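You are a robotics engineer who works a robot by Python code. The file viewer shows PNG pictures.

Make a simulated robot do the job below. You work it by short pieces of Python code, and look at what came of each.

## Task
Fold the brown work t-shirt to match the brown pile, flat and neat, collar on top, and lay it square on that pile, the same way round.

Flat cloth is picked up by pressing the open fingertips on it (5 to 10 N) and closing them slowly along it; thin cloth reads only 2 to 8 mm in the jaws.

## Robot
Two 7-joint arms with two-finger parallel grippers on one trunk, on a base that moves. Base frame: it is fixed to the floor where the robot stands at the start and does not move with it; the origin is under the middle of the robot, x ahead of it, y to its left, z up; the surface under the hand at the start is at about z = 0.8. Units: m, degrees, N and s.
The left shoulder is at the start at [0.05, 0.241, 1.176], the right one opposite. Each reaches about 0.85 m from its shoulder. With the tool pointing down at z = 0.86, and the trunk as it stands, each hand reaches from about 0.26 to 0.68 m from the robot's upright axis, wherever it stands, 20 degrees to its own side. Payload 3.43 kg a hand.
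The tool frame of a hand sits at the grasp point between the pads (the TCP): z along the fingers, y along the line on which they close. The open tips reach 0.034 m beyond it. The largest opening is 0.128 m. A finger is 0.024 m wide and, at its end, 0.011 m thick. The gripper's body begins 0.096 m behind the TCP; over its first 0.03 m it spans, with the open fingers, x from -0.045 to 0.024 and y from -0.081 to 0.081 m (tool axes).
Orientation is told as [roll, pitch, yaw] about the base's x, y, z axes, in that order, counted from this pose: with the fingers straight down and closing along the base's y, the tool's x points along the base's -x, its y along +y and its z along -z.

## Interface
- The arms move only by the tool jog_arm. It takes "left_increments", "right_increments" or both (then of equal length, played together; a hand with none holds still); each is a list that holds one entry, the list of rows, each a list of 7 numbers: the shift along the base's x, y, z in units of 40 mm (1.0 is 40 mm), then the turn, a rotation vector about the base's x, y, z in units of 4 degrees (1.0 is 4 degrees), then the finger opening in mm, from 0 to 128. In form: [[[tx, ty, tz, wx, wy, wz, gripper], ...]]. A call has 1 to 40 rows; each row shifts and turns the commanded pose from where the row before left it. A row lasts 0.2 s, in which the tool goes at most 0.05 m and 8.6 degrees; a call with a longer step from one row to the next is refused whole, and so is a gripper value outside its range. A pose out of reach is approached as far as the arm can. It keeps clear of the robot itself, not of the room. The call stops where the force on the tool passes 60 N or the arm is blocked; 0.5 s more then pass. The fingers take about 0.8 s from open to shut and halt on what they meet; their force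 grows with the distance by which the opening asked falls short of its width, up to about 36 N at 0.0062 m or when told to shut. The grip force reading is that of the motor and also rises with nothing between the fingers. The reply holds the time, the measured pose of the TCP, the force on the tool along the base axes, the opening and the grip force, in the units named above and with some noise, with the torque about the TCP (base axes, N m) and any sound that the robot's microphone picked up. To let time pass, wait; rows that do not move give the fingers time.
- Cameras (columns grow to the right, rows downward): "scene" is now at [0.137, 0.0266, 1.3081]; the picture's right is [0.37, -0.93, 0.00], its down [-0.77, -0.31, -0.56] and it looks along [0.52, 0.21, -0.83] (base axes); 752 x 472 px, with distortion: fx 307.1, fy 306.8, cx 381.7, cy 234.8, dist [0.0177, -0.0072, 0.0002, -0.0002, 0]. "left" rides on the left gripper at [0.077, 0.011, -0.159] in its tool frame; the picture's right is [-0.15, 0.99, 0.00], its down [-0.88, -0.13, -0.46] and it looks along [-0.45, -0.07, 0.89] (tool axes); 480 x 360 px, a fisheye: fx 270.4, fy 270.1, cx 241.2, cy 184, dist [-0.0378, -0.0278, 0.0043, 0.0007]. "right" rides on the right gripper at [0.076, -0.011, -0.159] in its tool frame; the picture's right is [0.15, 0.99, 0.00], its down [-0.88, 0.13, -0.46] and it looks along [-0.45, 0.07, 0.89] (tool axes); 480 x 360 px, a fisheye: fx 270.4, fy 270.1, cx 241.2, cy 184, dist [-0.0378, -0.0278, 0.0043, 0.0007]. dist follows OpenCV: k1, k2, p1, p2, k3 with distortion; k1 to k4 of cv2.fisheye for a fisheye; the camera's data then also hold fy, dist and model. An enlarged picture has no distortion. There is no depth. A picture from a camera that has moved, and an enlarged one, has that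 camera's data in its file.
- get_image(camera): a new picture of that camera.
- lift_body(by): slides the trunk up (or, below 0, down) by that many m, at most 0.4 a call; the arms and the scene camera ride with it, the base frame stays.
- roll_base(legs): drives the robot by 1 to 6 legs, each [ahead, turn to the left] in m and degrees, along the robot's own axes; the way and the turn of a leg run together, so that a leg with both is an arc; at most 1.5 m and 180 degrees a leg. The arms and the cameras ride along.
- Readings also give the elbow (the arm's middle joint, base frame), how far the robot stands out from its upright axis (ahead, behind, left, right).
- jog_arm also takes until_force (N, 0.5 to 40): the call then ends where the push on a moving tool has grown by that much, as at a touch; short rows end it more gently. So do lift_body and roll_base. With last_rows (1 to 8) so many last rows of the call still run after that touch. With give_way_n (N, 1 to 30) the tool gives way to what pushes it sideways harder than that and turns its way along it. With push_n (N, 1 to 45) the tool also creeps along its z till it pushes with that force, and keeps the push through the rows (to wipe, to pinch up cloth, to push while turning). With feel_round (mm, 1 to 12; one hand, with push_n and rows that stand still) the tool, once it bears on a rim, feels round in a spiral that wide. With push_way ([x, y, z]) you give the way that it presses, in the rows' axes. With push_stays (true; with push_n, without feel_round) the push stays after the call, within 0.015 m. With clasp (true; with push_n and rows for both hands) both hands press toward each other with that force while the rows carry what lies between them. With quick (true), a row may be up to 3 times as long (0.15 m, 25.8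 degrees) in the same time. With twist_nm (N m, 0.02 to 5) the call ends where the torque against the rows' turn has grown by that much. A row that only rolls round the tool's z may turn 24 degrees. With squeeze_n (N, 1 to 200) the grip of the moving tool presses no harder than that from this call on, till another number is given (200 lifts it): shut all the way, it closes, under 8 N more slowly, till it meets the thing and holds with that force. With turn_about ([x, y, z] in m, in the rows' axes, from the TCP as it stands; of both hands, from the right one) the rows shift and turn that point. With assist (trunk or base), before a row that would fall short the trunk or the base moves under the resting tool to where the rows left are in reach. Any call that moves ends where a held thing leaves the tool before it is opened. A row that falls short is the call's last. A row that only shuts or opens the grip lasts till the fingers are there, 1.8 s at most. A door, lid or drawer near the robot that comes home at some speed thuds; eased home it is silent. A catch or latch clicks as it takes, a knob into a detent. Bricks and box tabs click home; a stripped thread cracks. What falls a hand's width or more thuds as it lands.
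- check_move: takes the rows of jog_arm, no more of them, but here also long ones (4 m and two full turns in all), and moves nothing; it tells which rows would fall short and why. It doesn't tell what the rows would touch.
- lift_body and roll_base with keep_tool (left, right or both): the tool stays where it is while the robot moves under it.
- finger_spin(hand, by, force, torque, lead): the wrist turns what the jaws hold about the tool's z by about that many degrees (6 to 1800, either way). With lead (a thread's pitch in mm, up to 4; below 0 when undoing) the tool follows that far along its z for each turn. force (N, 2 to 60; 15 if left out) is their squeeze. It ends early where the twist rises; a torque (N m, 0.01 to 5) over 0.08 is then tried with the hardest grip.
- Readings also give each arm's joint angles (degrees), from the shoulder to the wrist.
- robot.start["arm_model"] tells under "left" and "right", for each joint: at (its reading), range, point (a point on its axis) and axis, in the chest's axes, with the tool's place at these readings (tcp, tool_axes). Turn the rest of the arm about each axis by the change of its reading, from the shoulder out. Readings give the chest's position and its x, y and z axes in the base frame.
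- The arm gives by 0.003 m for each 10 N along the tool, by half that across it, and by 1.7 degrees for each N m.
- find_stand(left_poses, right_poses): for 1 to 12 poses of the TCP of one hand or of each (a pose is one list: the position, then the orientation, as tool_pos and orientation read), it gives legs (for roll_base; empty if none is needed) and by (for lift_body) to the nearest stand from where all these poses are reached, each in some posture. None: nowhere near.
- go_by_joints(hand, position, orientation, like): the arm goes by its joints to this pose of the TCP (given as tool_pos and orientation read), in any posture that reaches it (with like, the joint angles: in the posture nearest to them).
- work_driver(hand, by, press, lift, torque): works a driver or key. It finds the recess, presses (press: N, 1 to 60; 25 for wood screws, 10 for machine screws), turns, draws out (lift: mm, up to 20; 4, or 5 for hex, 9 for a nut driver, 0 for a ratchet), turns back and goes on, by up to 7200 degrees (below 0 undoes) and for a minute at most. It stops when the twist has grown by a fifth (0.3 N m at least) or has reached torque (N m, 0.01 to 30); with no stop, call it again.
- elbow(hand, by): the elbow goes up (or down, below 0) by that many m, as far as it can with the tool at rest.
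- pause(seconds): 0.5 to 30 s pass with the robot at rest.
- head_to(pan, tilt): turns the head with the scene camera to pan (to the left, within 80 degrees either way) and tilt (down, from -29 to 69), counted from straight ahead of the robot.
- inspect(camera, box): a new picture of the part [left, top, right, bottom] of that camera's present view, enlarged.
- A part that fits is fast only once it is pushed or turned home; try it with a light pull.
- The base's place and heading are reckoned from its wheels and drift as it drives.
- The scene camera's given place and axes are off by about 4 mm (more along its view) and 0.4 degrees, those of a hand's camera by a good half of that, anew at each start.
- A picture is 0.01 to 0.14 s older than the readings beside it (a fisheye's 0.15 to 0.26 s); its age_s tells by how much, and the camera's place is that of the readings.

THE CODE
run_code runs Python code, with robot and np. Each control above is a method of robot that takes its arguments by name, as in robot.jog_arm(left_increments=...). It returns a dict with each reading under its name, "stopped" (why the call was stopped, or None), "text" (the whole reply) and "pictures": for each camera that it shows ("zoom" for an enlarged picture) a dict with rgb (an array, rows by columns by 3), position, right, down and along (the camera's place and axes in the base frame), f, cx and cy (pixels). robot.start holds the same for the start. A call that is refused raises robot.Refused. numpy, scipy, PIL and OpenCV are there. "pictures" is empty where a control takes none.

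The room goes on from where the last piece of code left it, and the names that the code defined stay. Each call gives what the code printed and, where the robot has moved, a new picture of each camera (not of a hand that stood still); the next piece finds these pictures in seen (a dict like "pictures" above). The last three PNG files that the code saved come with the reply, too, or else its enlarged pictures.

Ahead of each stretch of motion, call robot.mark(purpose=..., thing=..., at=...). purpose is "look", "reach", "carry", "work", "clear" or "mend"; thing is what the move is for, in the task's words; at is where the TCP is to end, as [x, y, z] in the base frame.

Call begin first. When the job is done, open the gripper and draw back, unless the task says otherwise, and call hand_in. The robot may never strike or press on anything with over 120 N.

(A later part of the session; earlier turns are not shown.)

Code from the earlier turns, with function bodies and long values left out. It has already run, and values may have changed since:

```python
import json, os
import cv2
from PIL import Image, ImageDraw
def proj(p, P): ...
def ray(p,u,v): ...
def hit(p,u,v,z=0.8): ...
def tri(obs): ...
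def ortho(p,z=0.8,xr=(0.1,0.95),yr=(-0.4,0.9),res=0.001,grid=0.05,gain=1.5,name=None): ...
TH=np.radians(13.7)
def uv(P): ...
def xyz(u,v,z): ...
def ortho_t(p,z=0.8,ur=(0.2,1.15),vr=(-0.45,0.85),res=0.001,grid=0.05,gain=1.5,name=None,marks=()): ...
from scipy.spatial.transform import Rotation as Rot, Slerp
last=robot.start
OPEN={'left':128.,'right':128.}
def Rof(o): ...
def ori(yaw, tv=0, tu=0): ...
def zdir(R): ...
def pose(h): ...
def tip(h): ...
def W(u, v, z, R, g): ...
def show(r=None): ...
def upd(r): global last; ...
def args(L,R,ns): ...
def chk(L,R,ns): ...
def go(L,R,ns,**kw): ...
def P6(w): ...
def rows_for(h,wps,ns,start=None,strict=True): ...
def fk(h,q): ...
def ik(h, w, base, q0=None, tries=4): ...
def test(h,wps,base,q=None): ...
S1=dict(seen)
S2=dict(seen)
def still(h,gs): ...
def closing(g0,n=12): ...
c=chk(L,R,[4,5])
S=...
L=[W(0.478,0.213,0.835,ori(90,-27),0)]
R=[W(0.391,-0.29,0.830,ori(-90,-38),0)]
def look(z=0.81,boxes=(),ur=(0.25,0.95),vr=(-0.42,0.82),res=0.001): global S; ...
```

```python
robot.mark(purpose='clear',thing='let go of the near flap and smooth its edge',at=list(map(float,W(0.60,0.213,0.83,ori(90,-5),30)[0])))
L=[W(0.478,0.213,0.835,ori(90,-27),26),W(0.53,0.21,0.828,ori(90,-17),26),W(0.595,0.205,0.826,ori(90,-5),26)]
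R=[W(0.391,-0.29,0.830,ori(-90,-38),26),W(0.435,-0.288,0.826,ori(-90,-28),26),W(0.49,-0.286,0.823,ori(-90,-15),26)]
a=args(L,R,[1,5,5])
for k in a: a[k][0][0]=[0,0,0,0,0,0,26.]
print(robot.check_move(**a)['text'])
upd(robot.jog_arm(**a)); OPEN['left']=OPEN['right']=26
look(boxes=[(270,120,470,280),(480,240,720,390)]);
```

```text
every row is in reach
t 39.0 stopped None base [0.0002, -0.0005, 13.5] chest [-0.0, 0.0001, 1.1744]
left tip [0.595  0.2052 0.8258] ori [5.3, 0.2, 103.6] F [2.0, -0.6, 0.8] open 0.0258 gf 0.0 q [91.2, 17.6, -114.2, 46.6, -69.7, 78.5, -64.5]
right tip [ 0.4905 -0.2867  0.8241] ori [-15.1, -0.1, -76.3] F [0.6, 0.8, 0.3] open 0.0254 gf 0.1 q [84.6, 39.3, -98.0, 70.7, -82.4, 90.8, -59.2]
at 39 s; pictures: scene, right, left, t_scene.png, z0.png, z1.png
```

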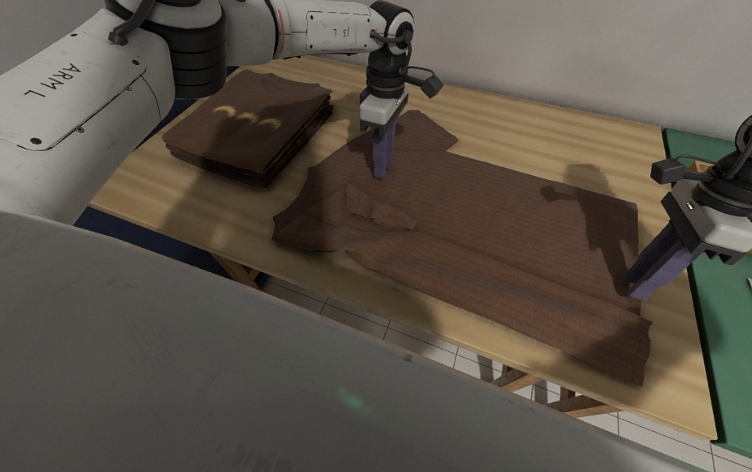

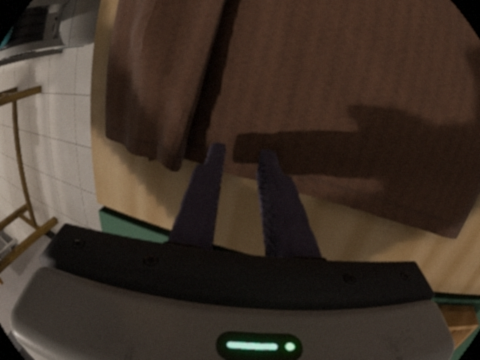

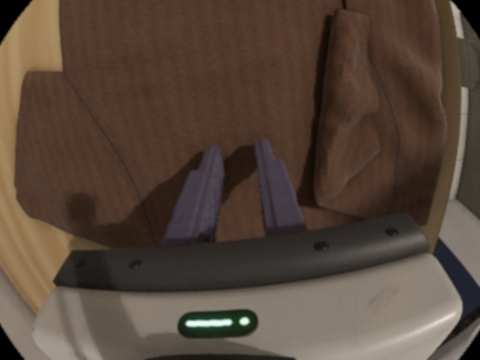

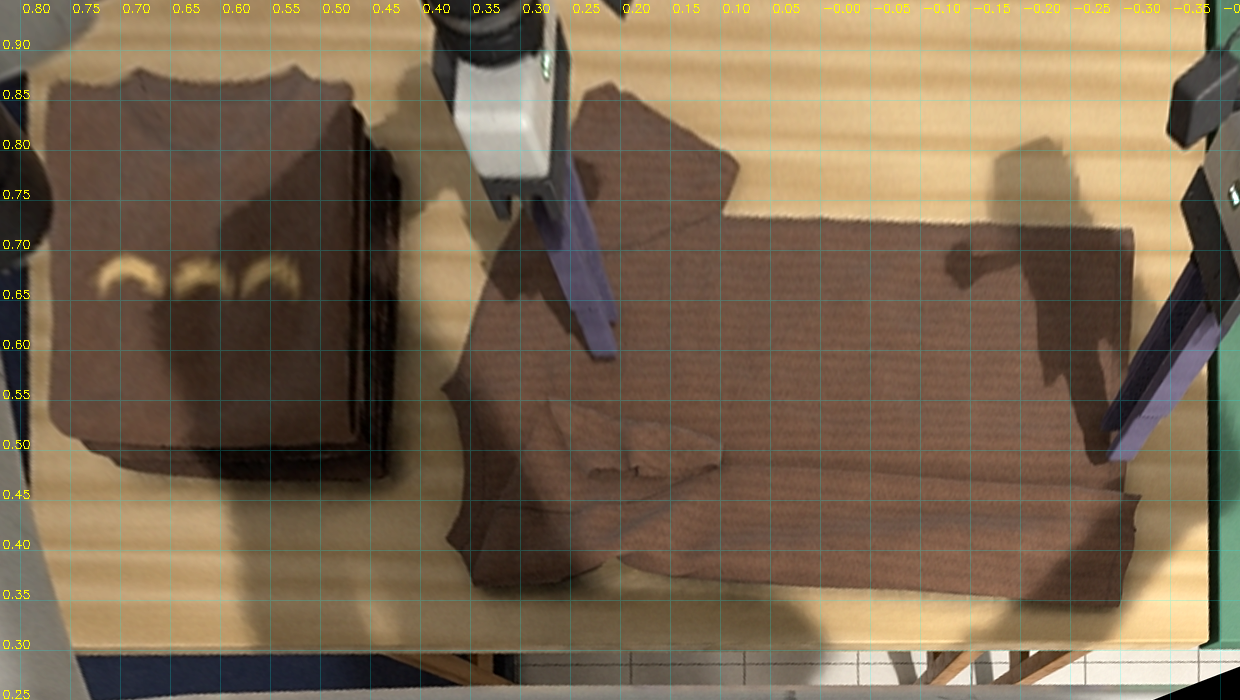

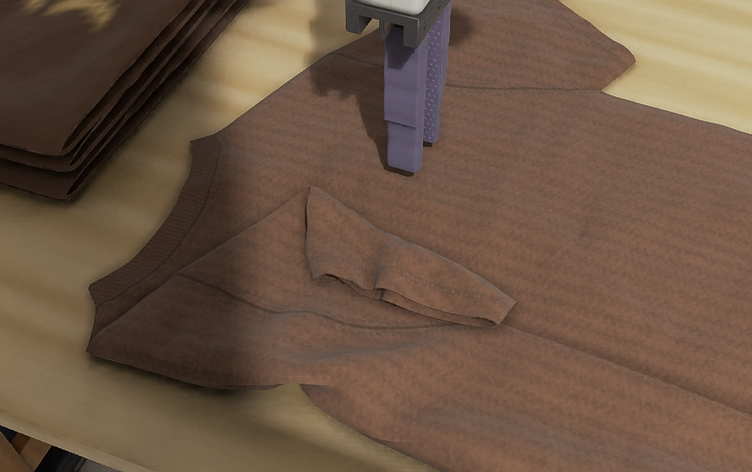

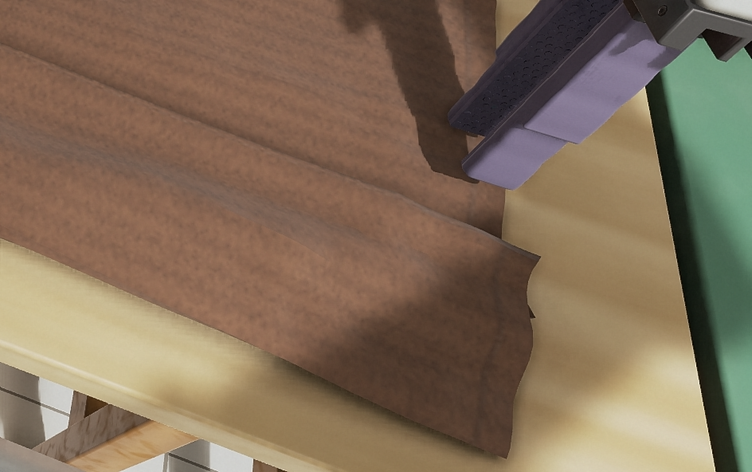

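```python
print(sorted(os.listdir('.'))[:80])
import glob
f=sorted(glob.glob('*right*.png')); print(f)
im=Image.open(f[-4]); print(im.info)
```

```text
['.link', '.mark', '.new', '.shown', 'a.png', 'b.png', 'now.json', 'o_left.png', 'o_right.png', 'o_scene.png', 'pics', 'printed.txt', 't_left.png', 't_pile.png', 't_right.png', 't_scene.png', 'z0.png', 'z1.png', 'z7.png']
['o_right.png', 't_right.png']
Traceback (most recent call last):
  File "code20", line 5, in <module>
    im=Image.open(f[-4]); print(im.info)
                  ~^^^^
IndexError: list index out of range
at 39 s; pictures: none, as the robot has not moved
```

```python
def overlay(p,name,scale=2,gain=1.8):
    im=cv2.resize(np.clip(p['rgb']*gain,0,255).astype(np.uint8),None,fx=scale,fy=scale,interpolation=cv2.INTER_CUBIC)
    for u,col in [(0.15,(255,0,0)),(0.10,(0,255,0)),(0.05,(0,128,255))]:
        for z in (0.8,):
            P=np.array([xyz(u,v,z) for v in np.linspace(-0.25,0.25,11)]); U,V=proj(p,P)
            for a,b in zip(U,V):
                if a>-100: cv2.circle(im,(int(a*scale),int(b*scale)),3,col,-1)
    Image.fromarray(im).save(name)
overlay(S2['left'],'a.png'); overlay(S1['left'],'b.png'); overlay(S2['right'],'c.png')
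```

```text
at 39 s; pictures: a.png, b.png, c.png
```

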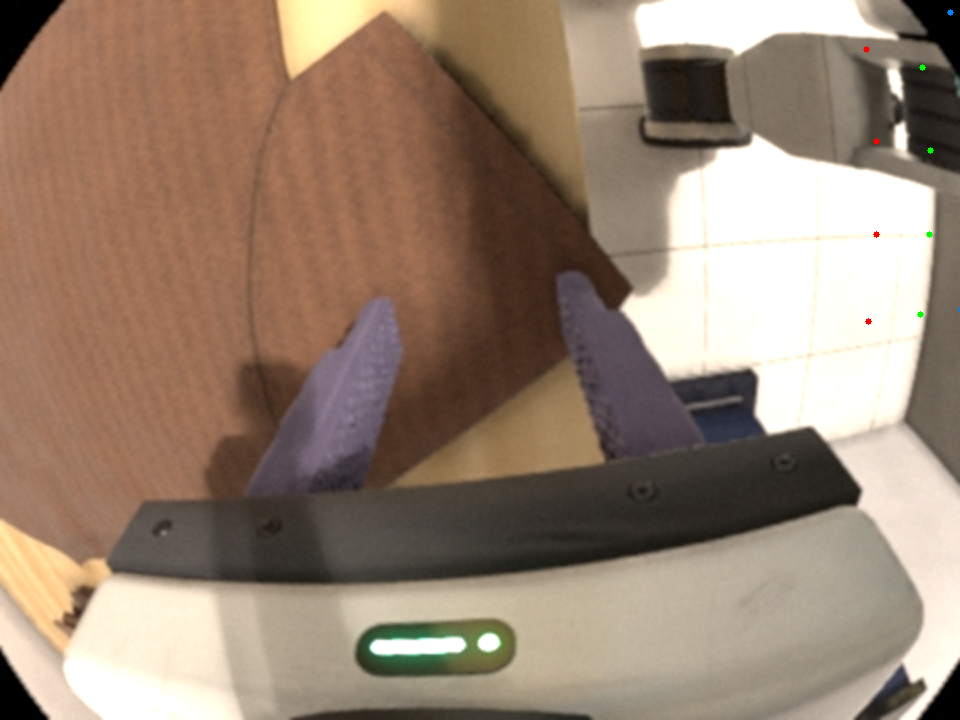

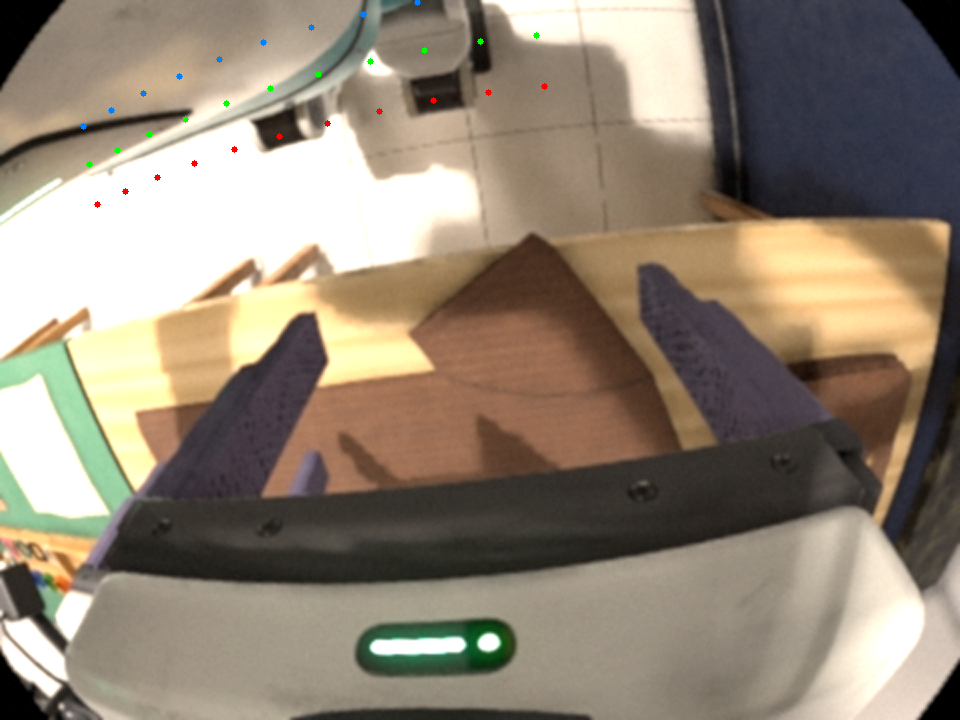

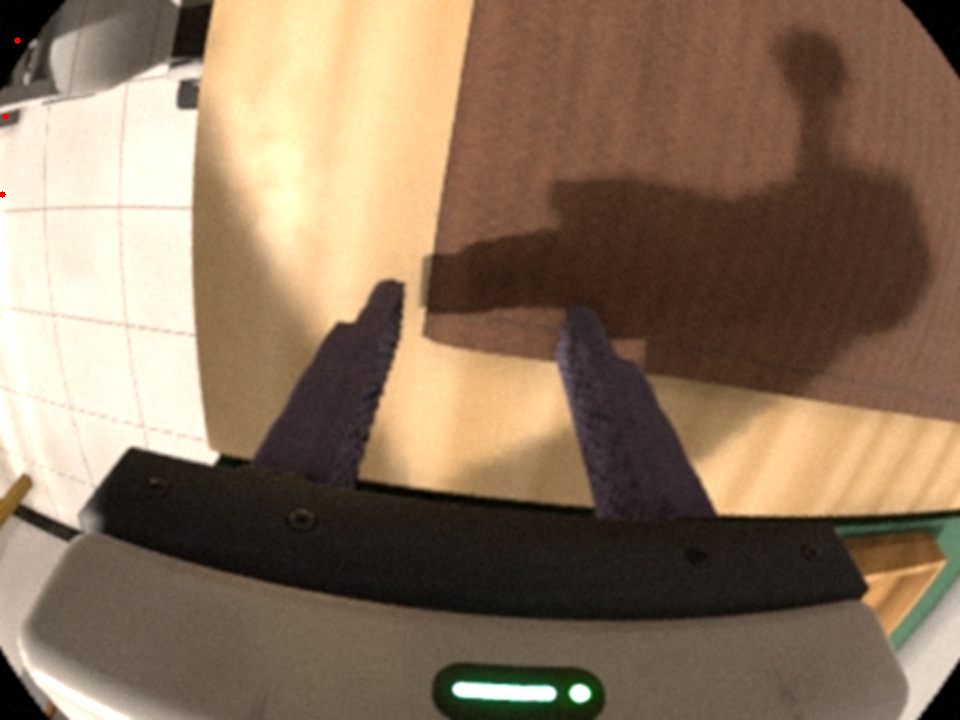

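```python
print('left trestle foot',uv(hit(S1['left'],352,98,0.0)),'right feet',uv(hit(S1['left'],158,123,0.0)),uv(hit(S1['left'],126,131,0.0)))
print('cabinet foot',uv(hit(S1['left'],352,30,0.0)),uv(hit(S1['left'],360,90,0.0)))
print('wheel',uv(hit(S1['left'],236,52,0.08)),uv(hit(S1['left'],130,72,0.08)),uv(hit(S2['left'],322,65,0.08)))
b=(0.15,-0.005,-12,1.176)
print('far fold')
test('left',[W(0.823,0.185,0.8,ori(57),0),W(0.64,0.185,0.98,ori(90,10),0),W(0.48,0.185,0.835,ori(110,30),0),W(0.40,0.185,0.83,ori(110,20),0)],b)
test('right',[W(0.708,-0.292,0.8,ori(-90),0),W(0.62,-0.292,0.88,ori(-90,20),0),W(0.57,-0.292,0.83,ori(-90,38),0)],b)
print('half fold')
ql=test('left',[W(0.375,-0.295,0.8,ori(180),0),W(0.38,0.03,1.14,ori(180),0)],b)
qr=test('right',[W(0.59,-0.295,0.8,ori(-180),0),W(0.60,0.03,1.14,ori(-180),0)],b)
b=(0.15,-0.005,45,1.176)
test('left',[W(0.38,0.03,1.14,ori(180),0),W(0.39,0.34,0.84,ori(180),0)],b,ql)
test('right',[W(0.60,0.03,1.14,ori(-180),0),W(0.61,0.34,0.84,ori(-180),0)],b,qr);
a=robot.inspect(camera='left', box=[290,0,480,230]); a=robot.inspect(camera='right', box=[80,40,260,200])
```

```text
left trestle foot [0.4211 0.7236 0.    ] right feet [ 0.4203 -0.2737  0.    ] [ 0.425  -0.4649  0.    ]
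cabinet foot [0.0595 0.7598 0.    ] [0.3802 0.7727 0.    ]
wheel [0.1413 0.1719 0.08  ] [ 0.1255 -0.3305  0.08  ] [0.0679 0.1919 0.08  ]
far fold
left [0.823 0.185 0.8  ] err 0.0 [  88.   27. -114.   41.  -72.   72.  -99.] elbow [0.55 0.28 1.16]
left [0.64  0.185 0.98 ] err 0.0 [ 115.   62. -106.  117.  -86.   86.  -25.] elbow [0.45 0.45 1.24]
left [0.48  0.185 0.835] err 74.6 [  53.   52.  -86.  142. -143.  106.   30.] elbow [0.46 0.41 1.05]
left [0.4   0.185 0.83 ] err 94.7 [  56.   42.  -92.  142. -127.  113.   44.] elbow [0.49 0.37 1.04]
right [ 0.708 -0.292  0.8  ] err 0.0 [ 82.  16. -98.  50. -89.  78. -68.] elbow [ 0.43 -0.38  1.13]
right [ 0.62  -0.292  0.88 ] err 0.0 [  86.   48.  -93.  110. -110.   73.  -37.] elbow [ 0.32 -0.51  1.16]
right [ 0.57  -0.292  0.83 ] err 0.0 [  69.   61.  -97.  131. -152.   63.  -16.] elbow [ 0.25 -0.54  1.11]
half fold
left [ 0.375 -0.295  0.8  ] err 31.6 [  65.  -21.  -90.   77. -115.   87.  110.] elbow [0.47 0.04 1.06]
left [0.38 0.03 1.14] err 0.0 [108.  20. -53. 122. -49. 113. 129.] elbow [0.54 0.25 1.28]
right [ 0.59  -0.295  0.8  ] err 0.0 [ 81.  38. -96.  91. -98.  78.  42.] elbow [ 0.36 -0.48  1.13]
right [0.6  0.03 1.14] err 0.0 [115. -19. -77.  44. -76. 110.  56.] elbow [ 0.43 -0.19  1.3 ]
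left [0.38 0.03 1.14] err 0.0 [141. -12. -82.  88. -41.  87.  57.] elbow [0.21 0.28 1.41]
left [0.39 0.34 0.84] err 0.0 [  99.   23. -112.  104.  -87.   70.   34.] elbow [0.14 0.48 1.21]
right [0.6  0.03 1.14] err 0.0 [132.  62. -94. 111. -58. 113. 100.] elbow [ 0.63 -0.24  1.28]
right [0.61 0.34 0.84] err 0.0 [  91.   12. -106.   60.  -81.   77.   93.] elbow [0.6  0.05 1.18]
at 39 s; pictures: 051_zoom.png, 052_zoom.png
```

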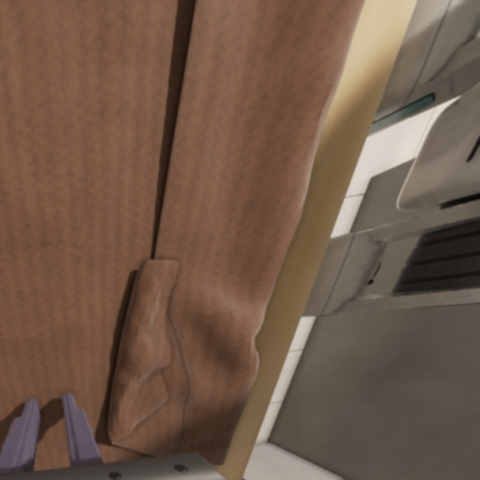

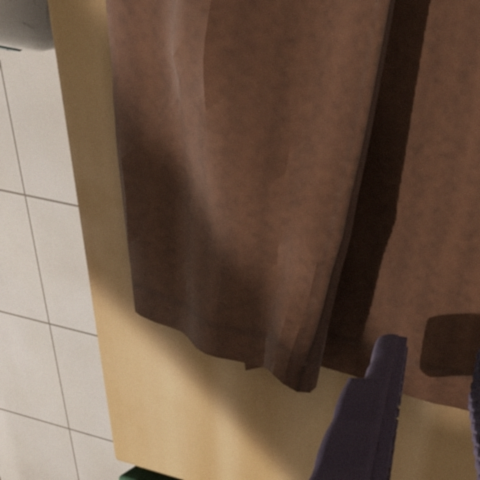

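```python
def base_now():
    x,y,hd=last['robot x, y, heading']; p=uv([x,y,0]); return (p[0],p[1],hd-np.degrees(TH),last['chest position'][2])
def remap(w,b):
    n=base_now(); Rz=Rot.from_euler('z',n[2]-b[2],degrees=True)
    return (Rz.apply(w[0]-xyz(b[0],b[1],b[3]))+xyz(n[0],n[1],n[3]),Rz*w[1],w[2])
def vchk(L,R,ns,b):
    a={}
    if L: a['left_increments']=[rows_for('left',[remap(w,b) for w in L],ns,strict=False)]
    if R: a['right_increments']=[rows_for('right',[remap(w,b) for w in R],ns,strict=False)]
    return robot.check_move(**a)['text']
for ub,ph in [(0.05,0),(0.1,0),(0.1,15),(0.15,15),(0.15,30)]:
    vs=np.arange(0,0.41,0.04)
    L=[W(0.61,0.1,0.9,ori(135),26)]+[W(0.61,v,0.84,ori(180),26) for v in vs]
    R=[W(0.45,-0.2,0.9,ori(-135),26)]+[W(0.385,v,0.84,ori(-180),26) for v in vs]
    print(ub,ph,vchk(L,R,[3,5]+[1]*(len(vs)-1),(ub,0,ph,1.176))); print()
```

```text
0.05 0 right hand would fall short: row 13, 14, 15, 16, 17, 18 (row 13: the arm would meet the robot's body; short by 0.028 m and 0.0 degrees; no clear posture reaches the last pose from here; with assist the robot looks for a place from which the rows are in reach)

0.1 0 right hand would fall short: row 13, 14, 15, 16, 17, 18 (row 13: the arm would meet the robot's body; short by 0.033 m and 0.0 degrees; no clear posture reaches the last pose from here; with assist the robot looks for a place from which the rows are in reach)

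0.1 15 left hand would fall short: row 8 (row 8: the arm would meet the robot's body; short by 0.01 m and 10.0 degrees; another posture of the arm reaches the last pose; with assist the robot looks for a place from which the rows are in reach)
right hand would fall short: row 15, 16, 17, 18 (row 15: the arm would meet the robot's body; short by 0.025 m and 0.0 degrees; no clear posture reaches the last pose from here; with assist the robot looks for a place from which the rows are in reach)

0.15 15 right hand would fall short: row 3, 4, 5, 6, 7, 8, 15, 16, 17, 18 (row 3: joint 4 at its end (1 is at the shoulder); short by 0.029 m and 9.0 degrees; no clear posture reaches the last pose from here; with assist the robot looks for a place from which the rows are in reach)

0.15 30 left hand would fall short: row 4, 5, 6, 7, 8, 9, 10 (row 4: the arm would meet the robot's body; short by 0.024 m and 6.0 degrees; another posture of the arm reaches the last pose; with assist the robot looks for a place from which the rows are in reach)
right hand would fall short: row 3, 4, 5, 6, 7, 8, 9, 10, 11, 12, 17, 18 (row 3: joint 4 at its end (1 is at the shoulder); short by 0.082 m and 26.0 degrees; no clear posture reaches the last pose from here; it does with the tool turned by [29.0, -9.0, 0.0] degrees about the base axes; with assist the robot looks for a place from which the rows are in reach)
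at 39 s; pictures: scene
```

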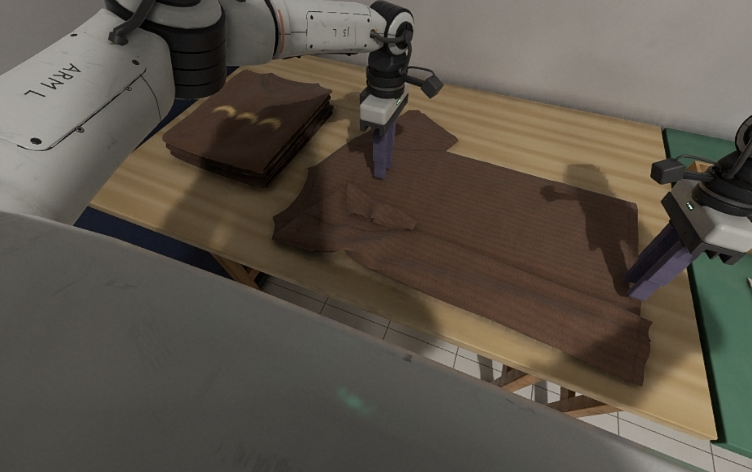

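```python
ZP=robot.inspect(camera='scene', box=[150,55,350,200])['pictures']['zoom']
ZS=robot.inspect(camera='scene', box=[370,95,480,175])['pictures']['zoom']
Image.fromarray(ZP['rgb']).save('a.png')
ortho_t(ZP,z=0.848,ur=(0.4,0.9),vr=(0.35,0.80),res=0.0007,gain=1,name='t_pile.png')
ortho_t(ZS,z=0.807,ur=(0.66,0.92),vr=(0.02,0.34),res=0.0005,grid=0.02,gain=1,name='t_sl.png');
```

```text
at 39 s; pictures: a.png, t_pile.png, t_sl.png
```

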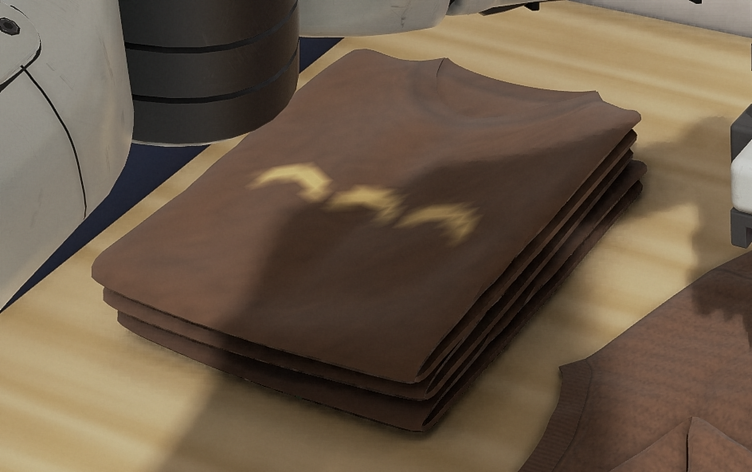

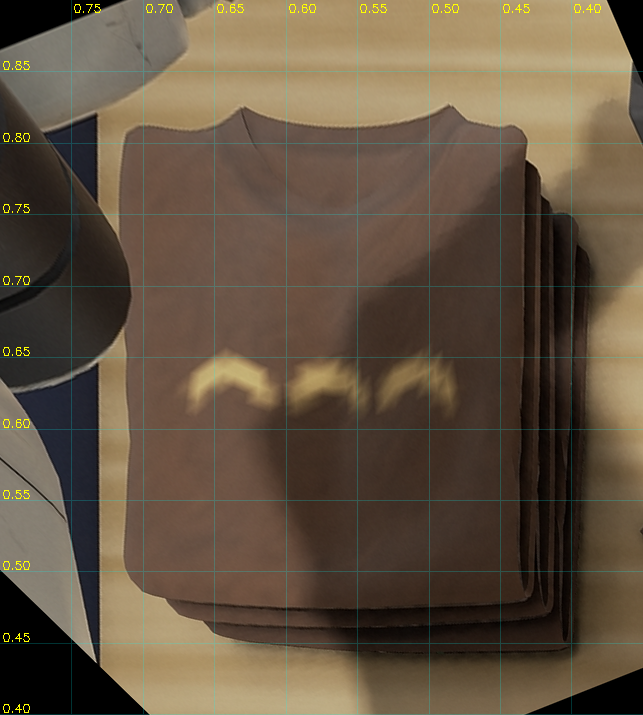

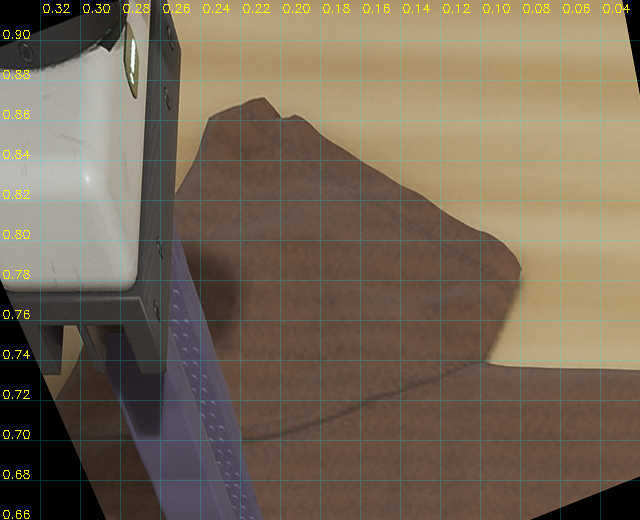

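```python
b1=(0.149,-0.016,-12,last['chest position'][2])
Lh=W(0.8255,0.1775,0.86,ori(60),50); Rh=W(0.708,-0.292,0.86,ori(-90),50)
L=[remap(Lh,b1)]; R=[remap(Rh,b1)]
print(uv(L[0][0]),uv(R[0][0]))
c=chk(L,R,[6])
print(vchk([Lh,W(0.8255,0.1775,0.80,ori(60),26),W(0.804,0.19,0.8,ori(60),26),W(0.64,0.19,0.975,ori(90),26),W(0.50,0.19,0.835,ori(120,10),26),W(0.42,0.16,0.825,ori(120,0),26)],
           [Rh,W(0.708,-0.292,0.8,ori(-90),26),W(0.683,-0.292,0.8,ori(-90),26),W(0.625,-0.292,0.875,ori(-90,15),26),W(0.577,-0.292,0.83,ori(-90,35),26),W(0.49,-0.29,0.823,ori(-90,15),26)],[3,2,1,4,4,2],b1))
if 'every row is in reach' in c['text']:
    robot.mark(purpose='reach',thing='far cuff and far hem corner of the brown t-shirt',at=list(map(float,Lh[0])))
    go(L,R,[6])
    upd(robot.roll_base(legs=[[0.15,-12]])); print(base_now())
    look(z=0.807)
```

```text
[0.6227 0.3272 0.894 ] [ 0.6037 -0.1564  0.894 ]
every row is in reach
left hand would fall short: row 14, 15, 16 (row 14: joint 4 at its end (1 is at the shoulder); short by 0.009 m and 2.0 degrees; the last pose is in reach with the trunk moved by -0.25 m; with assist the robot looks for a place from which the rows are in reach)
t 40.7 stopped None base [0.0002, -0.0005, 13.5] chest [0.0001, -0.0, 1.1744]
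left tip [0.6235 0.3282 0.86  ] ori [0.0, -0.3, 85.4] F [1.8, -1.2, -0.3] open 0.0498 gf 0.0 q [93.6, 28.8, -112.0, 43.8, -73.2, 78.4, -95.4]
right tip [ 0.6041 -0.1554  0.8594] ori [0.0, -0.1, -64.5] F [0.0, 0.4, 0.3] open 0.0504 gf 0.0 q [87.6, 17.2, -95.1, 53.4, -88.5, 84.1, -65.7]
t 42.4 stopped None base [0.1495, 0.0184, 1.8] chest [0.1491, 0.0206, 1.1744]
left tip [0.8266 0.1765 0.8598] ori [0.1, -0.2, 73.6] F [0.9, -1.6, 0.1] open 0.0498 gf 0.1 q [93.6, 28.9, -112.0, 44.2, -73.2, 78.5, -95.1]
right tip [ 0.7075 -0.2927  0.859 ] ori [0.0, -0.1, -76.5] F [-0.1, -0.3, 0.8] open 0.0504 gf 0.0 q [87.6, 17.5, -95.1, 53.8, -88.5, 84.0, -65.5]
(np.float64(0.1496044153272555), np.float64(-0.0175307990288533), np.float64(-11.9), 1.1744)
at 42 s; pictures: scene, right, left, t_scene.png
```

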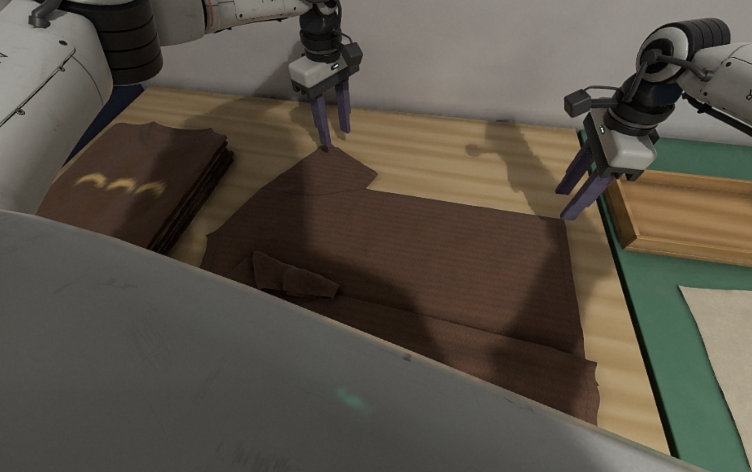

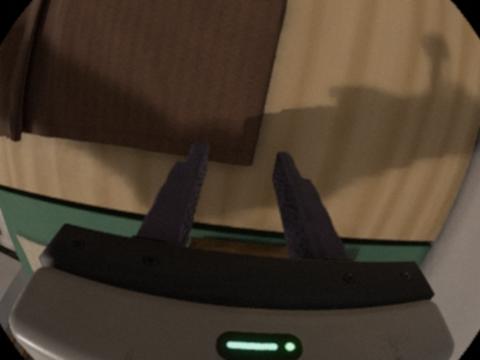

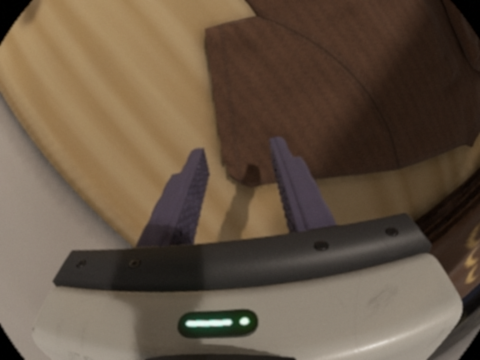

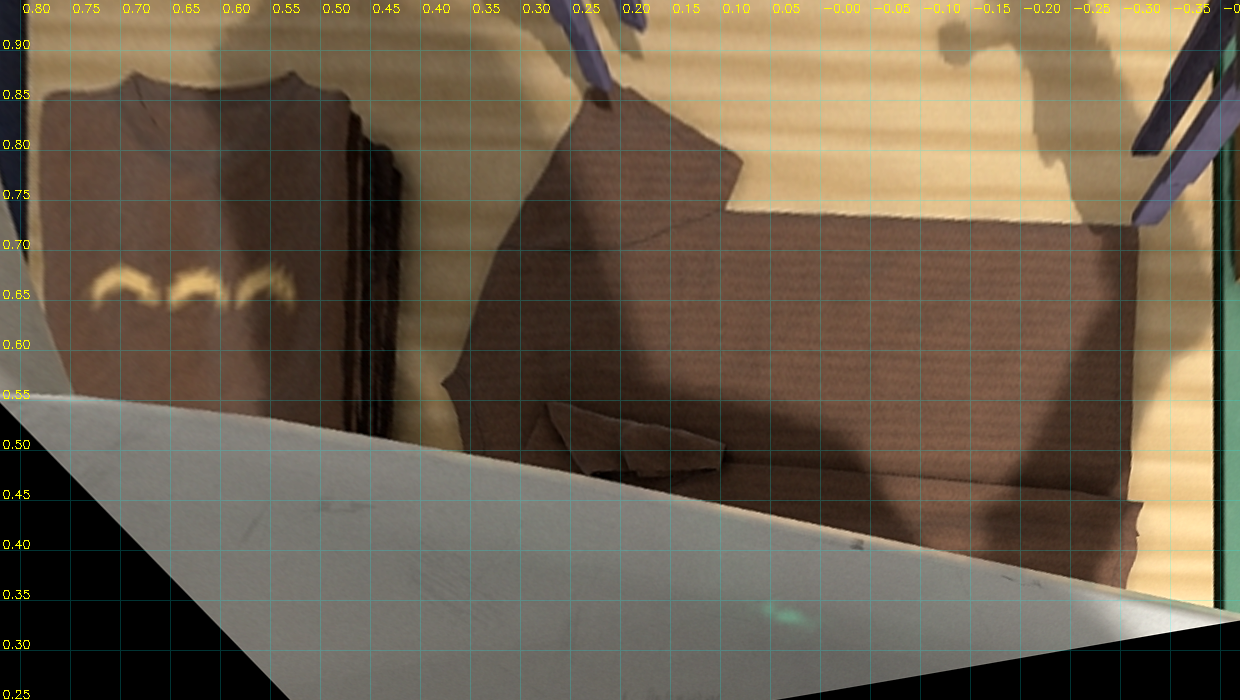

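```python
S3=dict(seen)
ortho_t(S3['right'],z=0.805,ur=(0.55,0.85),vr=(-0.42,-0.1),res=0.0005,grid=0.02,name='t_right.png',marks=[(0.733,-0.292),(0.683,-0.292)])
ortho_t(S3['left'],z=0.805,ur=(0.64,0.94),vr=(0.02,0.34),res=0.0005,grid=0.02,name='t_left.png',marks=[(0.847,0.165),(0.804,0.19)])
z=robot.inspect(camera='left', box=[170,90,330,210])['pictures']['zoom']; Image.fromarray(z['rgb']).save('a.png')
```

```text
at 42 s; pictures: t_right.png, t_left.png, a.png
```

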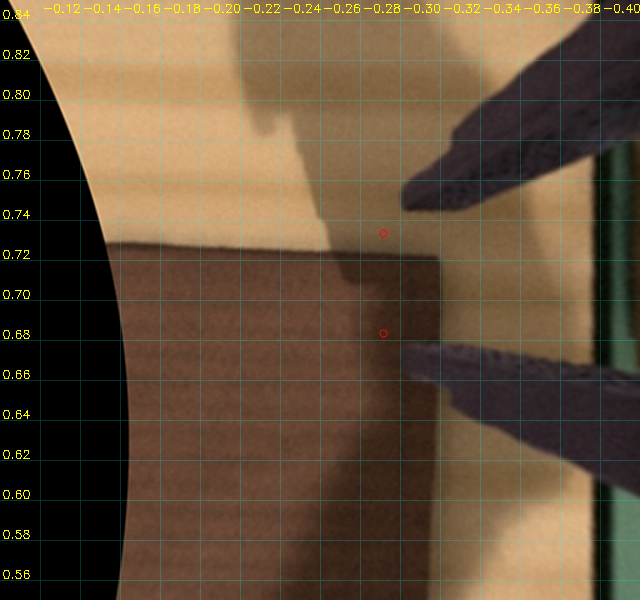

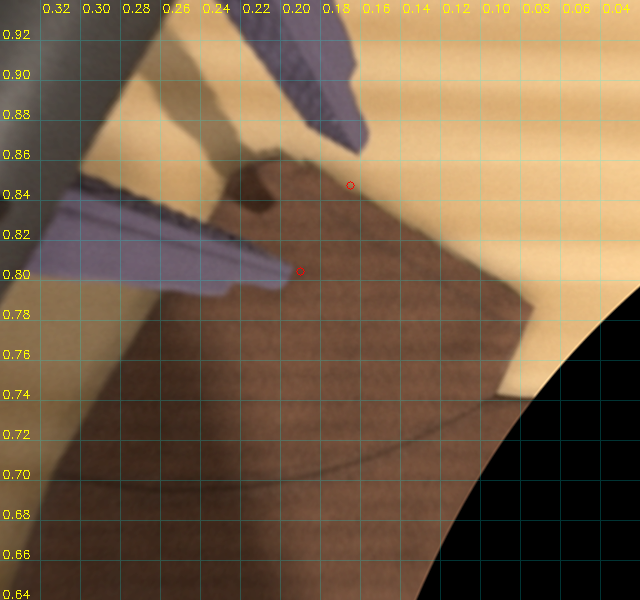

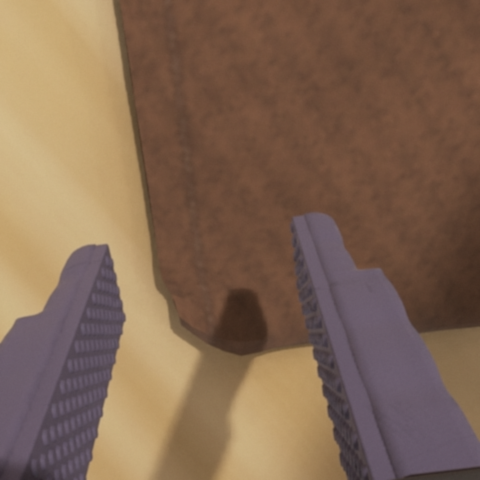

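```python
def pinch_rows(g0,d,n_still=5,n=8,gend=10):
    # d: table-frame unit direction in which the hand drifts (toward the inner finger)
    rows=[[0,0,0,0,0,0,float(g0)] for _ in range(n_still)]
    gs=list(np.linspace(g0,gend,n+1)[1:])+[0]; prev=g0
    for g in gs:
        s=xyz(d[0],d[1],0)*(prev-max(g,4))/2/1000/0.04; prev=max(g,4)
        rows.append([float(s[0]),float(s[1]),0,0,0,0,float(g)])
    rows+= [[0,0,0,0,0,0,0.]]*2
    return [rows]
L=[W(0.827,0.181,0.804,ori(60),50)]; R=[W(0.705,-0.298,0.804,ori(-90),50)]
robot.mark(purpose='reach',thing='far cuff and far hem corner of the brown t-shirt',at=list(map(float,L[0][0])))
go(L,R,[4])
robot.mark(purpose='work',thing='pinch the far side of the brown t-shirt',at=list(map(float,W(0.807,0.1925,0.802,ori(60),0)[0])))
upd(robot.jog_arm(left_increments=pinch_rows(50,(-0.866,0.5)),right_increments=pinch_rows(50,(-1,0)),push_n=7)); OPEN['left']=OPEN['right']=0
a=robot.inspect(camera='left', box=[150,50,330,205]); b=robot.inspect(camera='right', box=[150,50,330,205])
```

```text
t 43.5 stopped None base [0.15, 0.0185, 1.7] chest [0.1495, 0.0209, 1.1745]
left tip [0.8272 0.1811 0.8038] ori [0.1, -0.2, 73.6] F [1.3, -1.1, 1.7] open 0.0498 gf 0.0 q [87.2, 27.3, -111.7, 39.8, -73.8, 73.6, -97.4]
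right tip [ 0.705  -0.2979  0.8039] ori [0.0, -0.1, -76.5] F [-0.5, -0.2, 1.2] open 0.0504 gf 0.1 q [82.5, 17.0, -96.4, 51.6, -90.4, 78.8, -66.8]
t 46.8 stopped None base [0.15, 0.0185, 1.7] chest [0.1485, 0.0207, 1.1745]
left tip [0.8084 0.1912 0.8022] ori [-0.2, 0.1, 73.6] F [3.5, -2.3, 6.8] open 0.0038 gf 36.1 q [88.8, 33.3, -112.4, 50.5, -75.5, 71.5, -93.1]
right tip [ 0.6839 -0.2984  0.8022] ori [0.4, -0.1, -76.3] F [1.5, 1.0, 6.1] open 0.0042 gf 25.4 q [82.6, 21.9, -97.0, 61.3, -91.7, 77.9, -62.0]
at 47 s; pictures: scene, right, left, 070_zoom.png, 071_zoom.png
```

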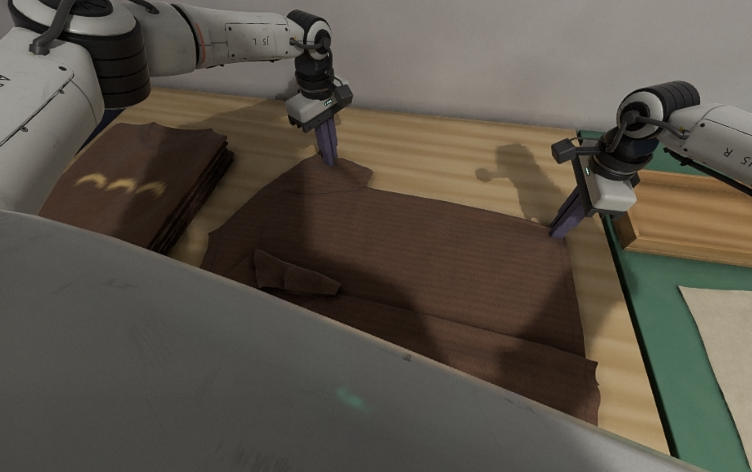

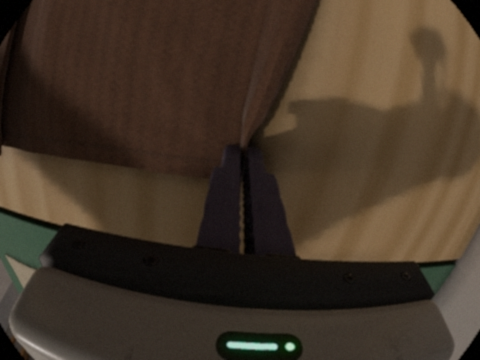

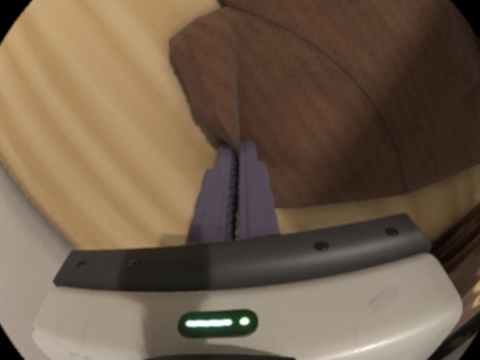

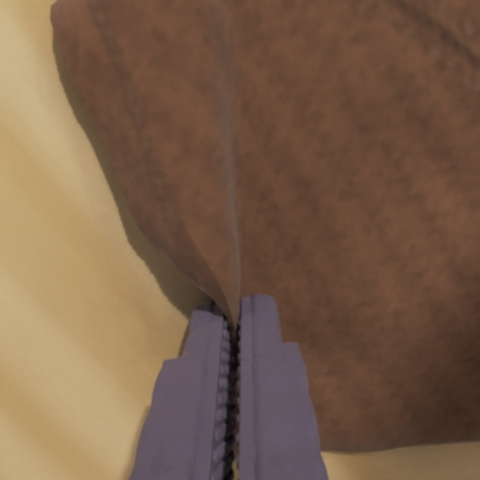

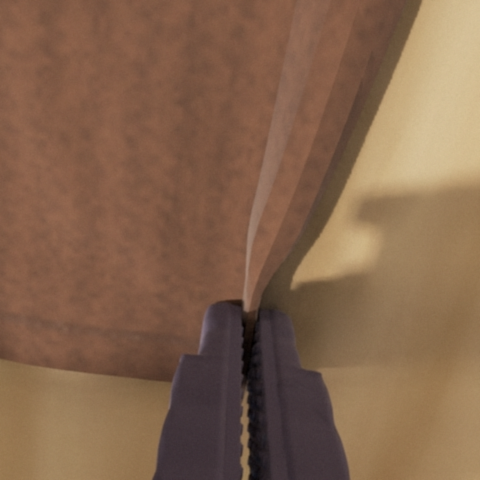

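```python
L=[W(0.768,0.191,0.912,ori(72,0),0),W(0.642,0.191,0.972,ori(90,6),0),W(0.547,0.191,0.922,ori(108,10),0),W(0.514,0.191,0.853,ori(118,10),0)]
R=[W(0.671,-0.298,0.843,ori(-90,5),0),W(0.628,-0.298,0.868,ori(-90,15),0),W(0.603,-0.298,0.858,ori(-90,26),0),W(0.591,-0.298,0.838,ori(-90,35),0)]
ns=[6,5,4,4]
c=chk(L,R,ns)
if 'every row is in reach' in c['text']:
    robot.mark(purpose='work',thing='fold the far side of the brown t-shirt in',at=list(map(float,L[-1][0])))
    go(L,R,ns); look(z=0.812,boxes=[(180,160,420,320),(420,220,640,400)])
```

```text
every row is in reach
t 51.6 stopped None base [0.15, 0.0185, 1.7] chest [0.1494, 0.0209, 1.1741]
left tip [0.5131 0.192  0.8487] ori [-8.2, 4.4, 131.5] F [1.4, 0.3, 0.4] open 0.0038 gf 35.9 q [108.5, 73.7, -125.9, 143.6, -111.3, 74.1, 22.6]
right tip [ 0.5894 -0.2977  0.834 ] ori [34.4, 0.0, -76.2] F [1.7, -0.7, 0.7] open 0.004 gf 24.7 q [78.1, 56.2, -101.5, 125.8, -141.9, 62.6, -17.7]
at 52 s; pictures: scene, right, left, t_scene.png, z0.png, z1.png
```

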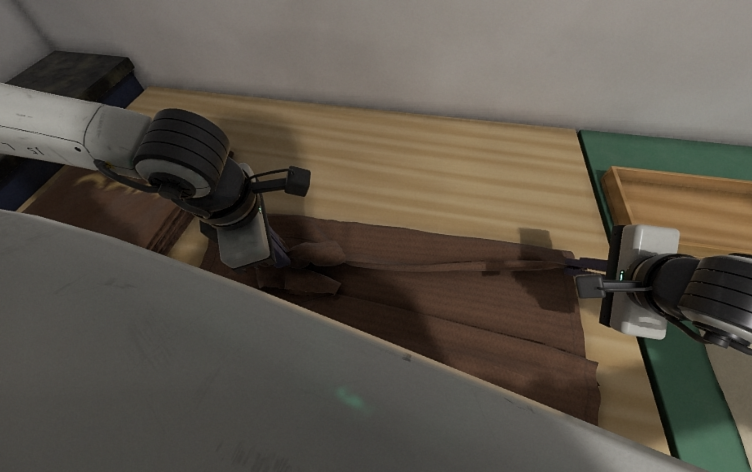

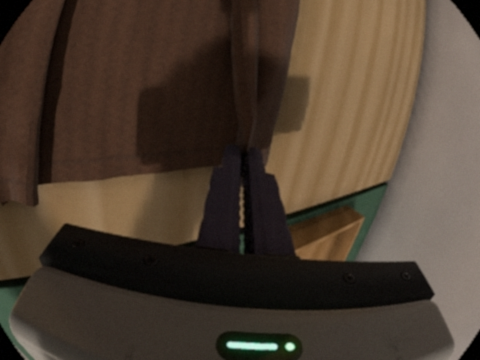

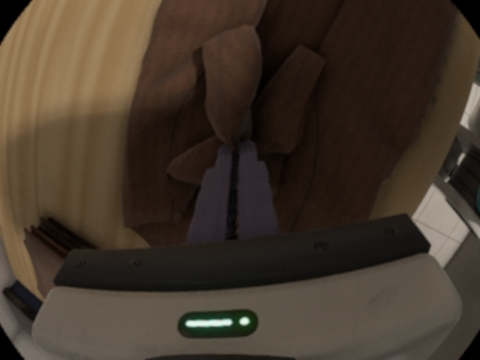

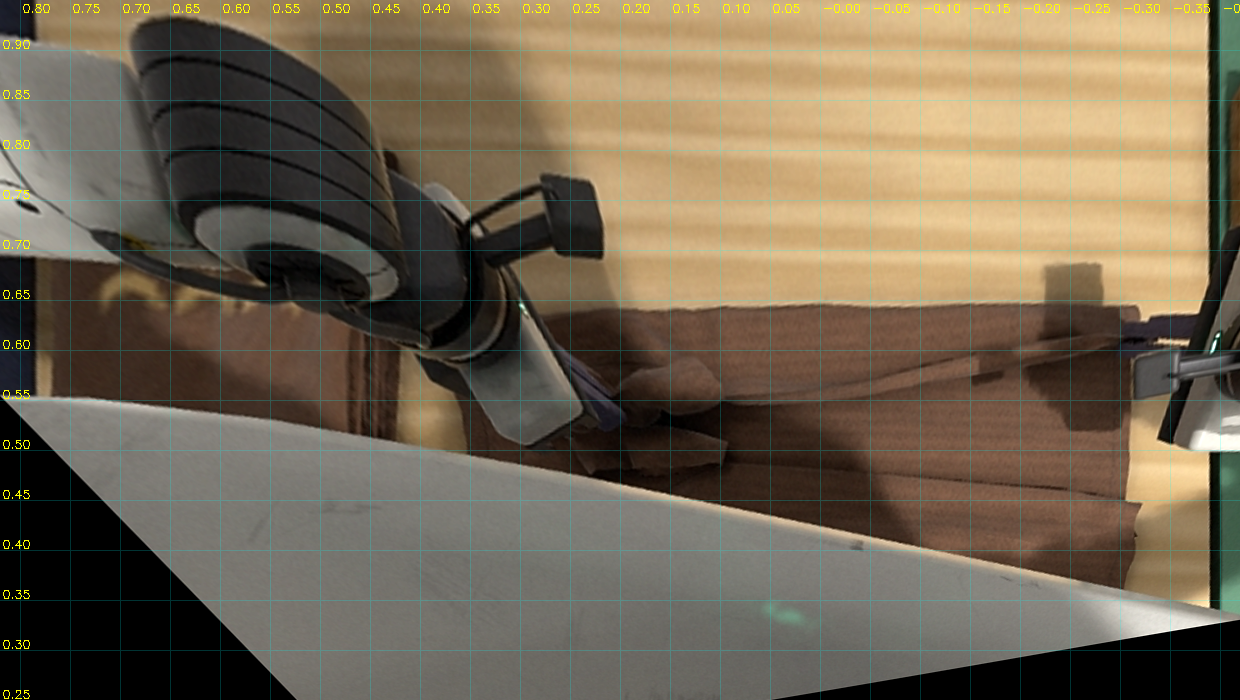

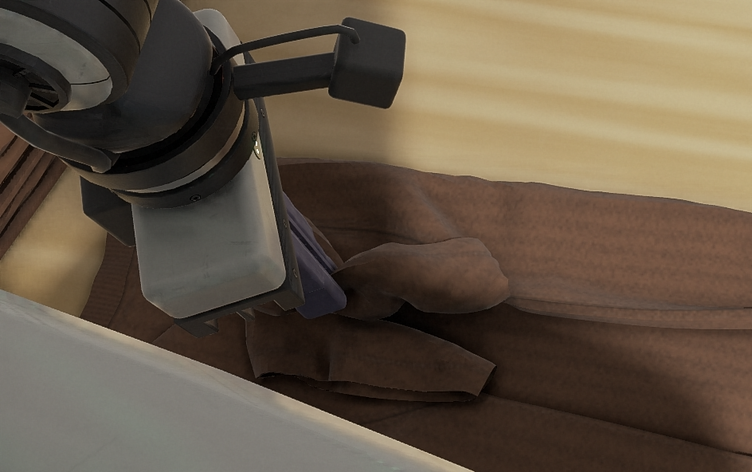

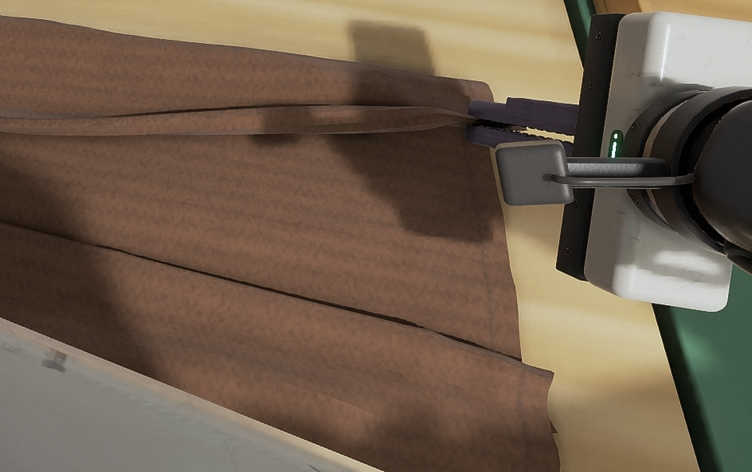

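```python
S4=dict(seen)
ortho_t(S4['right'],z=0.81,ur=(0.38,0.72),vr=(-0.42,-0.08),res=0.0005,grid=0.02,name='t_right.png',gain=2)
ortho_t(S4['left'],z=0.81,ur=(0.3,0.72),vr=(0.02,0.44),res=0.0006,grid=0.02,name='t_left.png',gain=2.2)
z=robot.inspect(camera='left', box=[100,0,380,250])['pictures']['zoom']; Image.fromarray(z['rgb']).save('a.png')
```

```text
at 52 s; pictures: t_right.png, t_left.png, a.png
```

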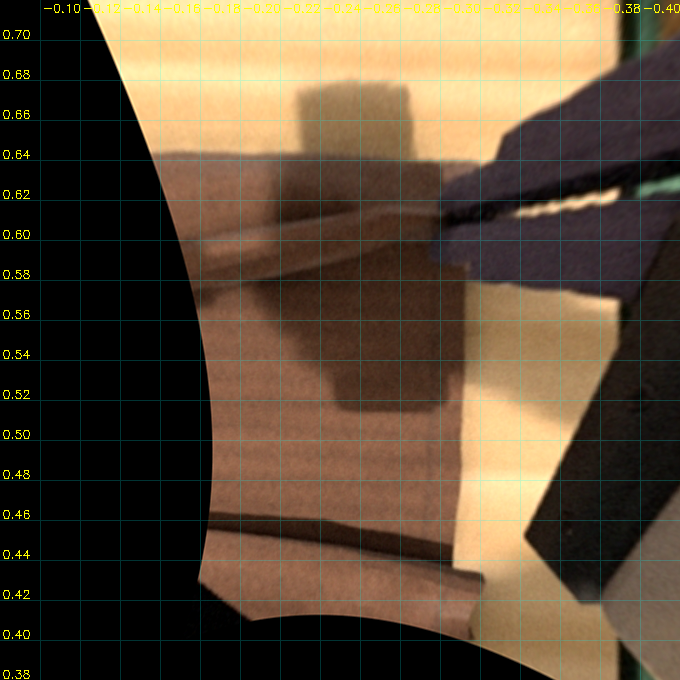

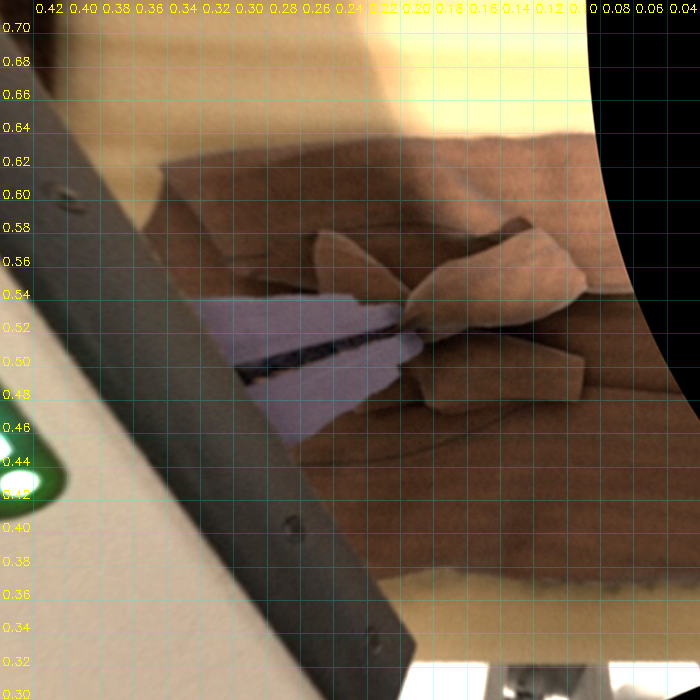

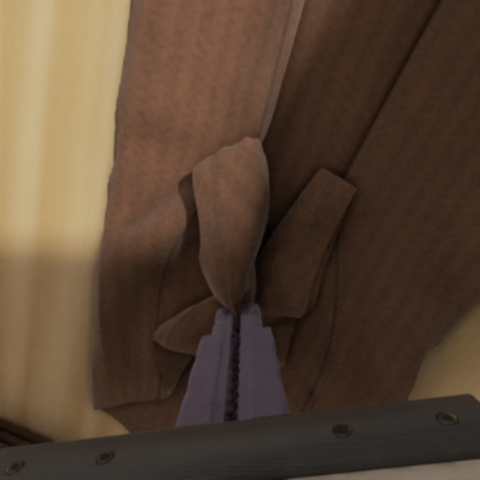

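```python
L=[W(0.503,0.19,0.831,ori(120,2),0),W(0.503,0.19,0.831,ori(120,2),18),W(0.465,0.172,0.825,ori(120,-6),18),W(0.425,0.152,0.822,ori(120,-15),18)]
R=[W(0.562,-0.298,0.827,ori(-90,35),0),W(0.562,-0.298,0.827,ori(-90,35),22),W(0.53,-0.297,0.821,ori(-90,25),22),W(0.49,-0.296,0.822,ori(-90,12),22)]
ns=[4,1,4,4]
a=args(L,R,ns)
a['left_increments'][0][4]=[0,0,0,0,0,0,18.]; a['right_increments'][0][4]=[0,0,0,0,0,0,22.]
t=robot.check_move(**a)['text']; print(t)
if 'every row is in reach' in t:
    robot.mark(purpose='work',thing='lay the far flap down and smooth its edge',at=list(map(float,L[-1][0])))
    upd(robot.jog_arm(**a)); OPEN['left']=18; OPEN['right']=22
    look(z=0.812,boxes=[(180,160,420,320),(420,220,640,400)])
```

```text
every row is in reach
t 54.9 stopped None base [0.15, 0.0185, 1.7] chest [0.1492, 0.0209, 1.1746]
left tip [0.4245 0.1522 0.8221] ori [12.4, -7.3, 132.9] F [0.6, -1.5, 1.0] open 0.0176 gf 0.1 q [99.7, 60.3, -122.9, 136.1, -89.5, 70.8, 23.8]
right tip [ 0.4904 -0.2958  0.8227] ori [12.4, 0.1, -76.4] F [1.5, -0.4, -0.2] open 0.0221 gf 0.0 q [83.2, 57.3, -101.7, 128.9, -115.3, 73.1, -25.8]
at 55 s; pictures: scene, right, left, t_scene.png, z0.png, z1.png
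```

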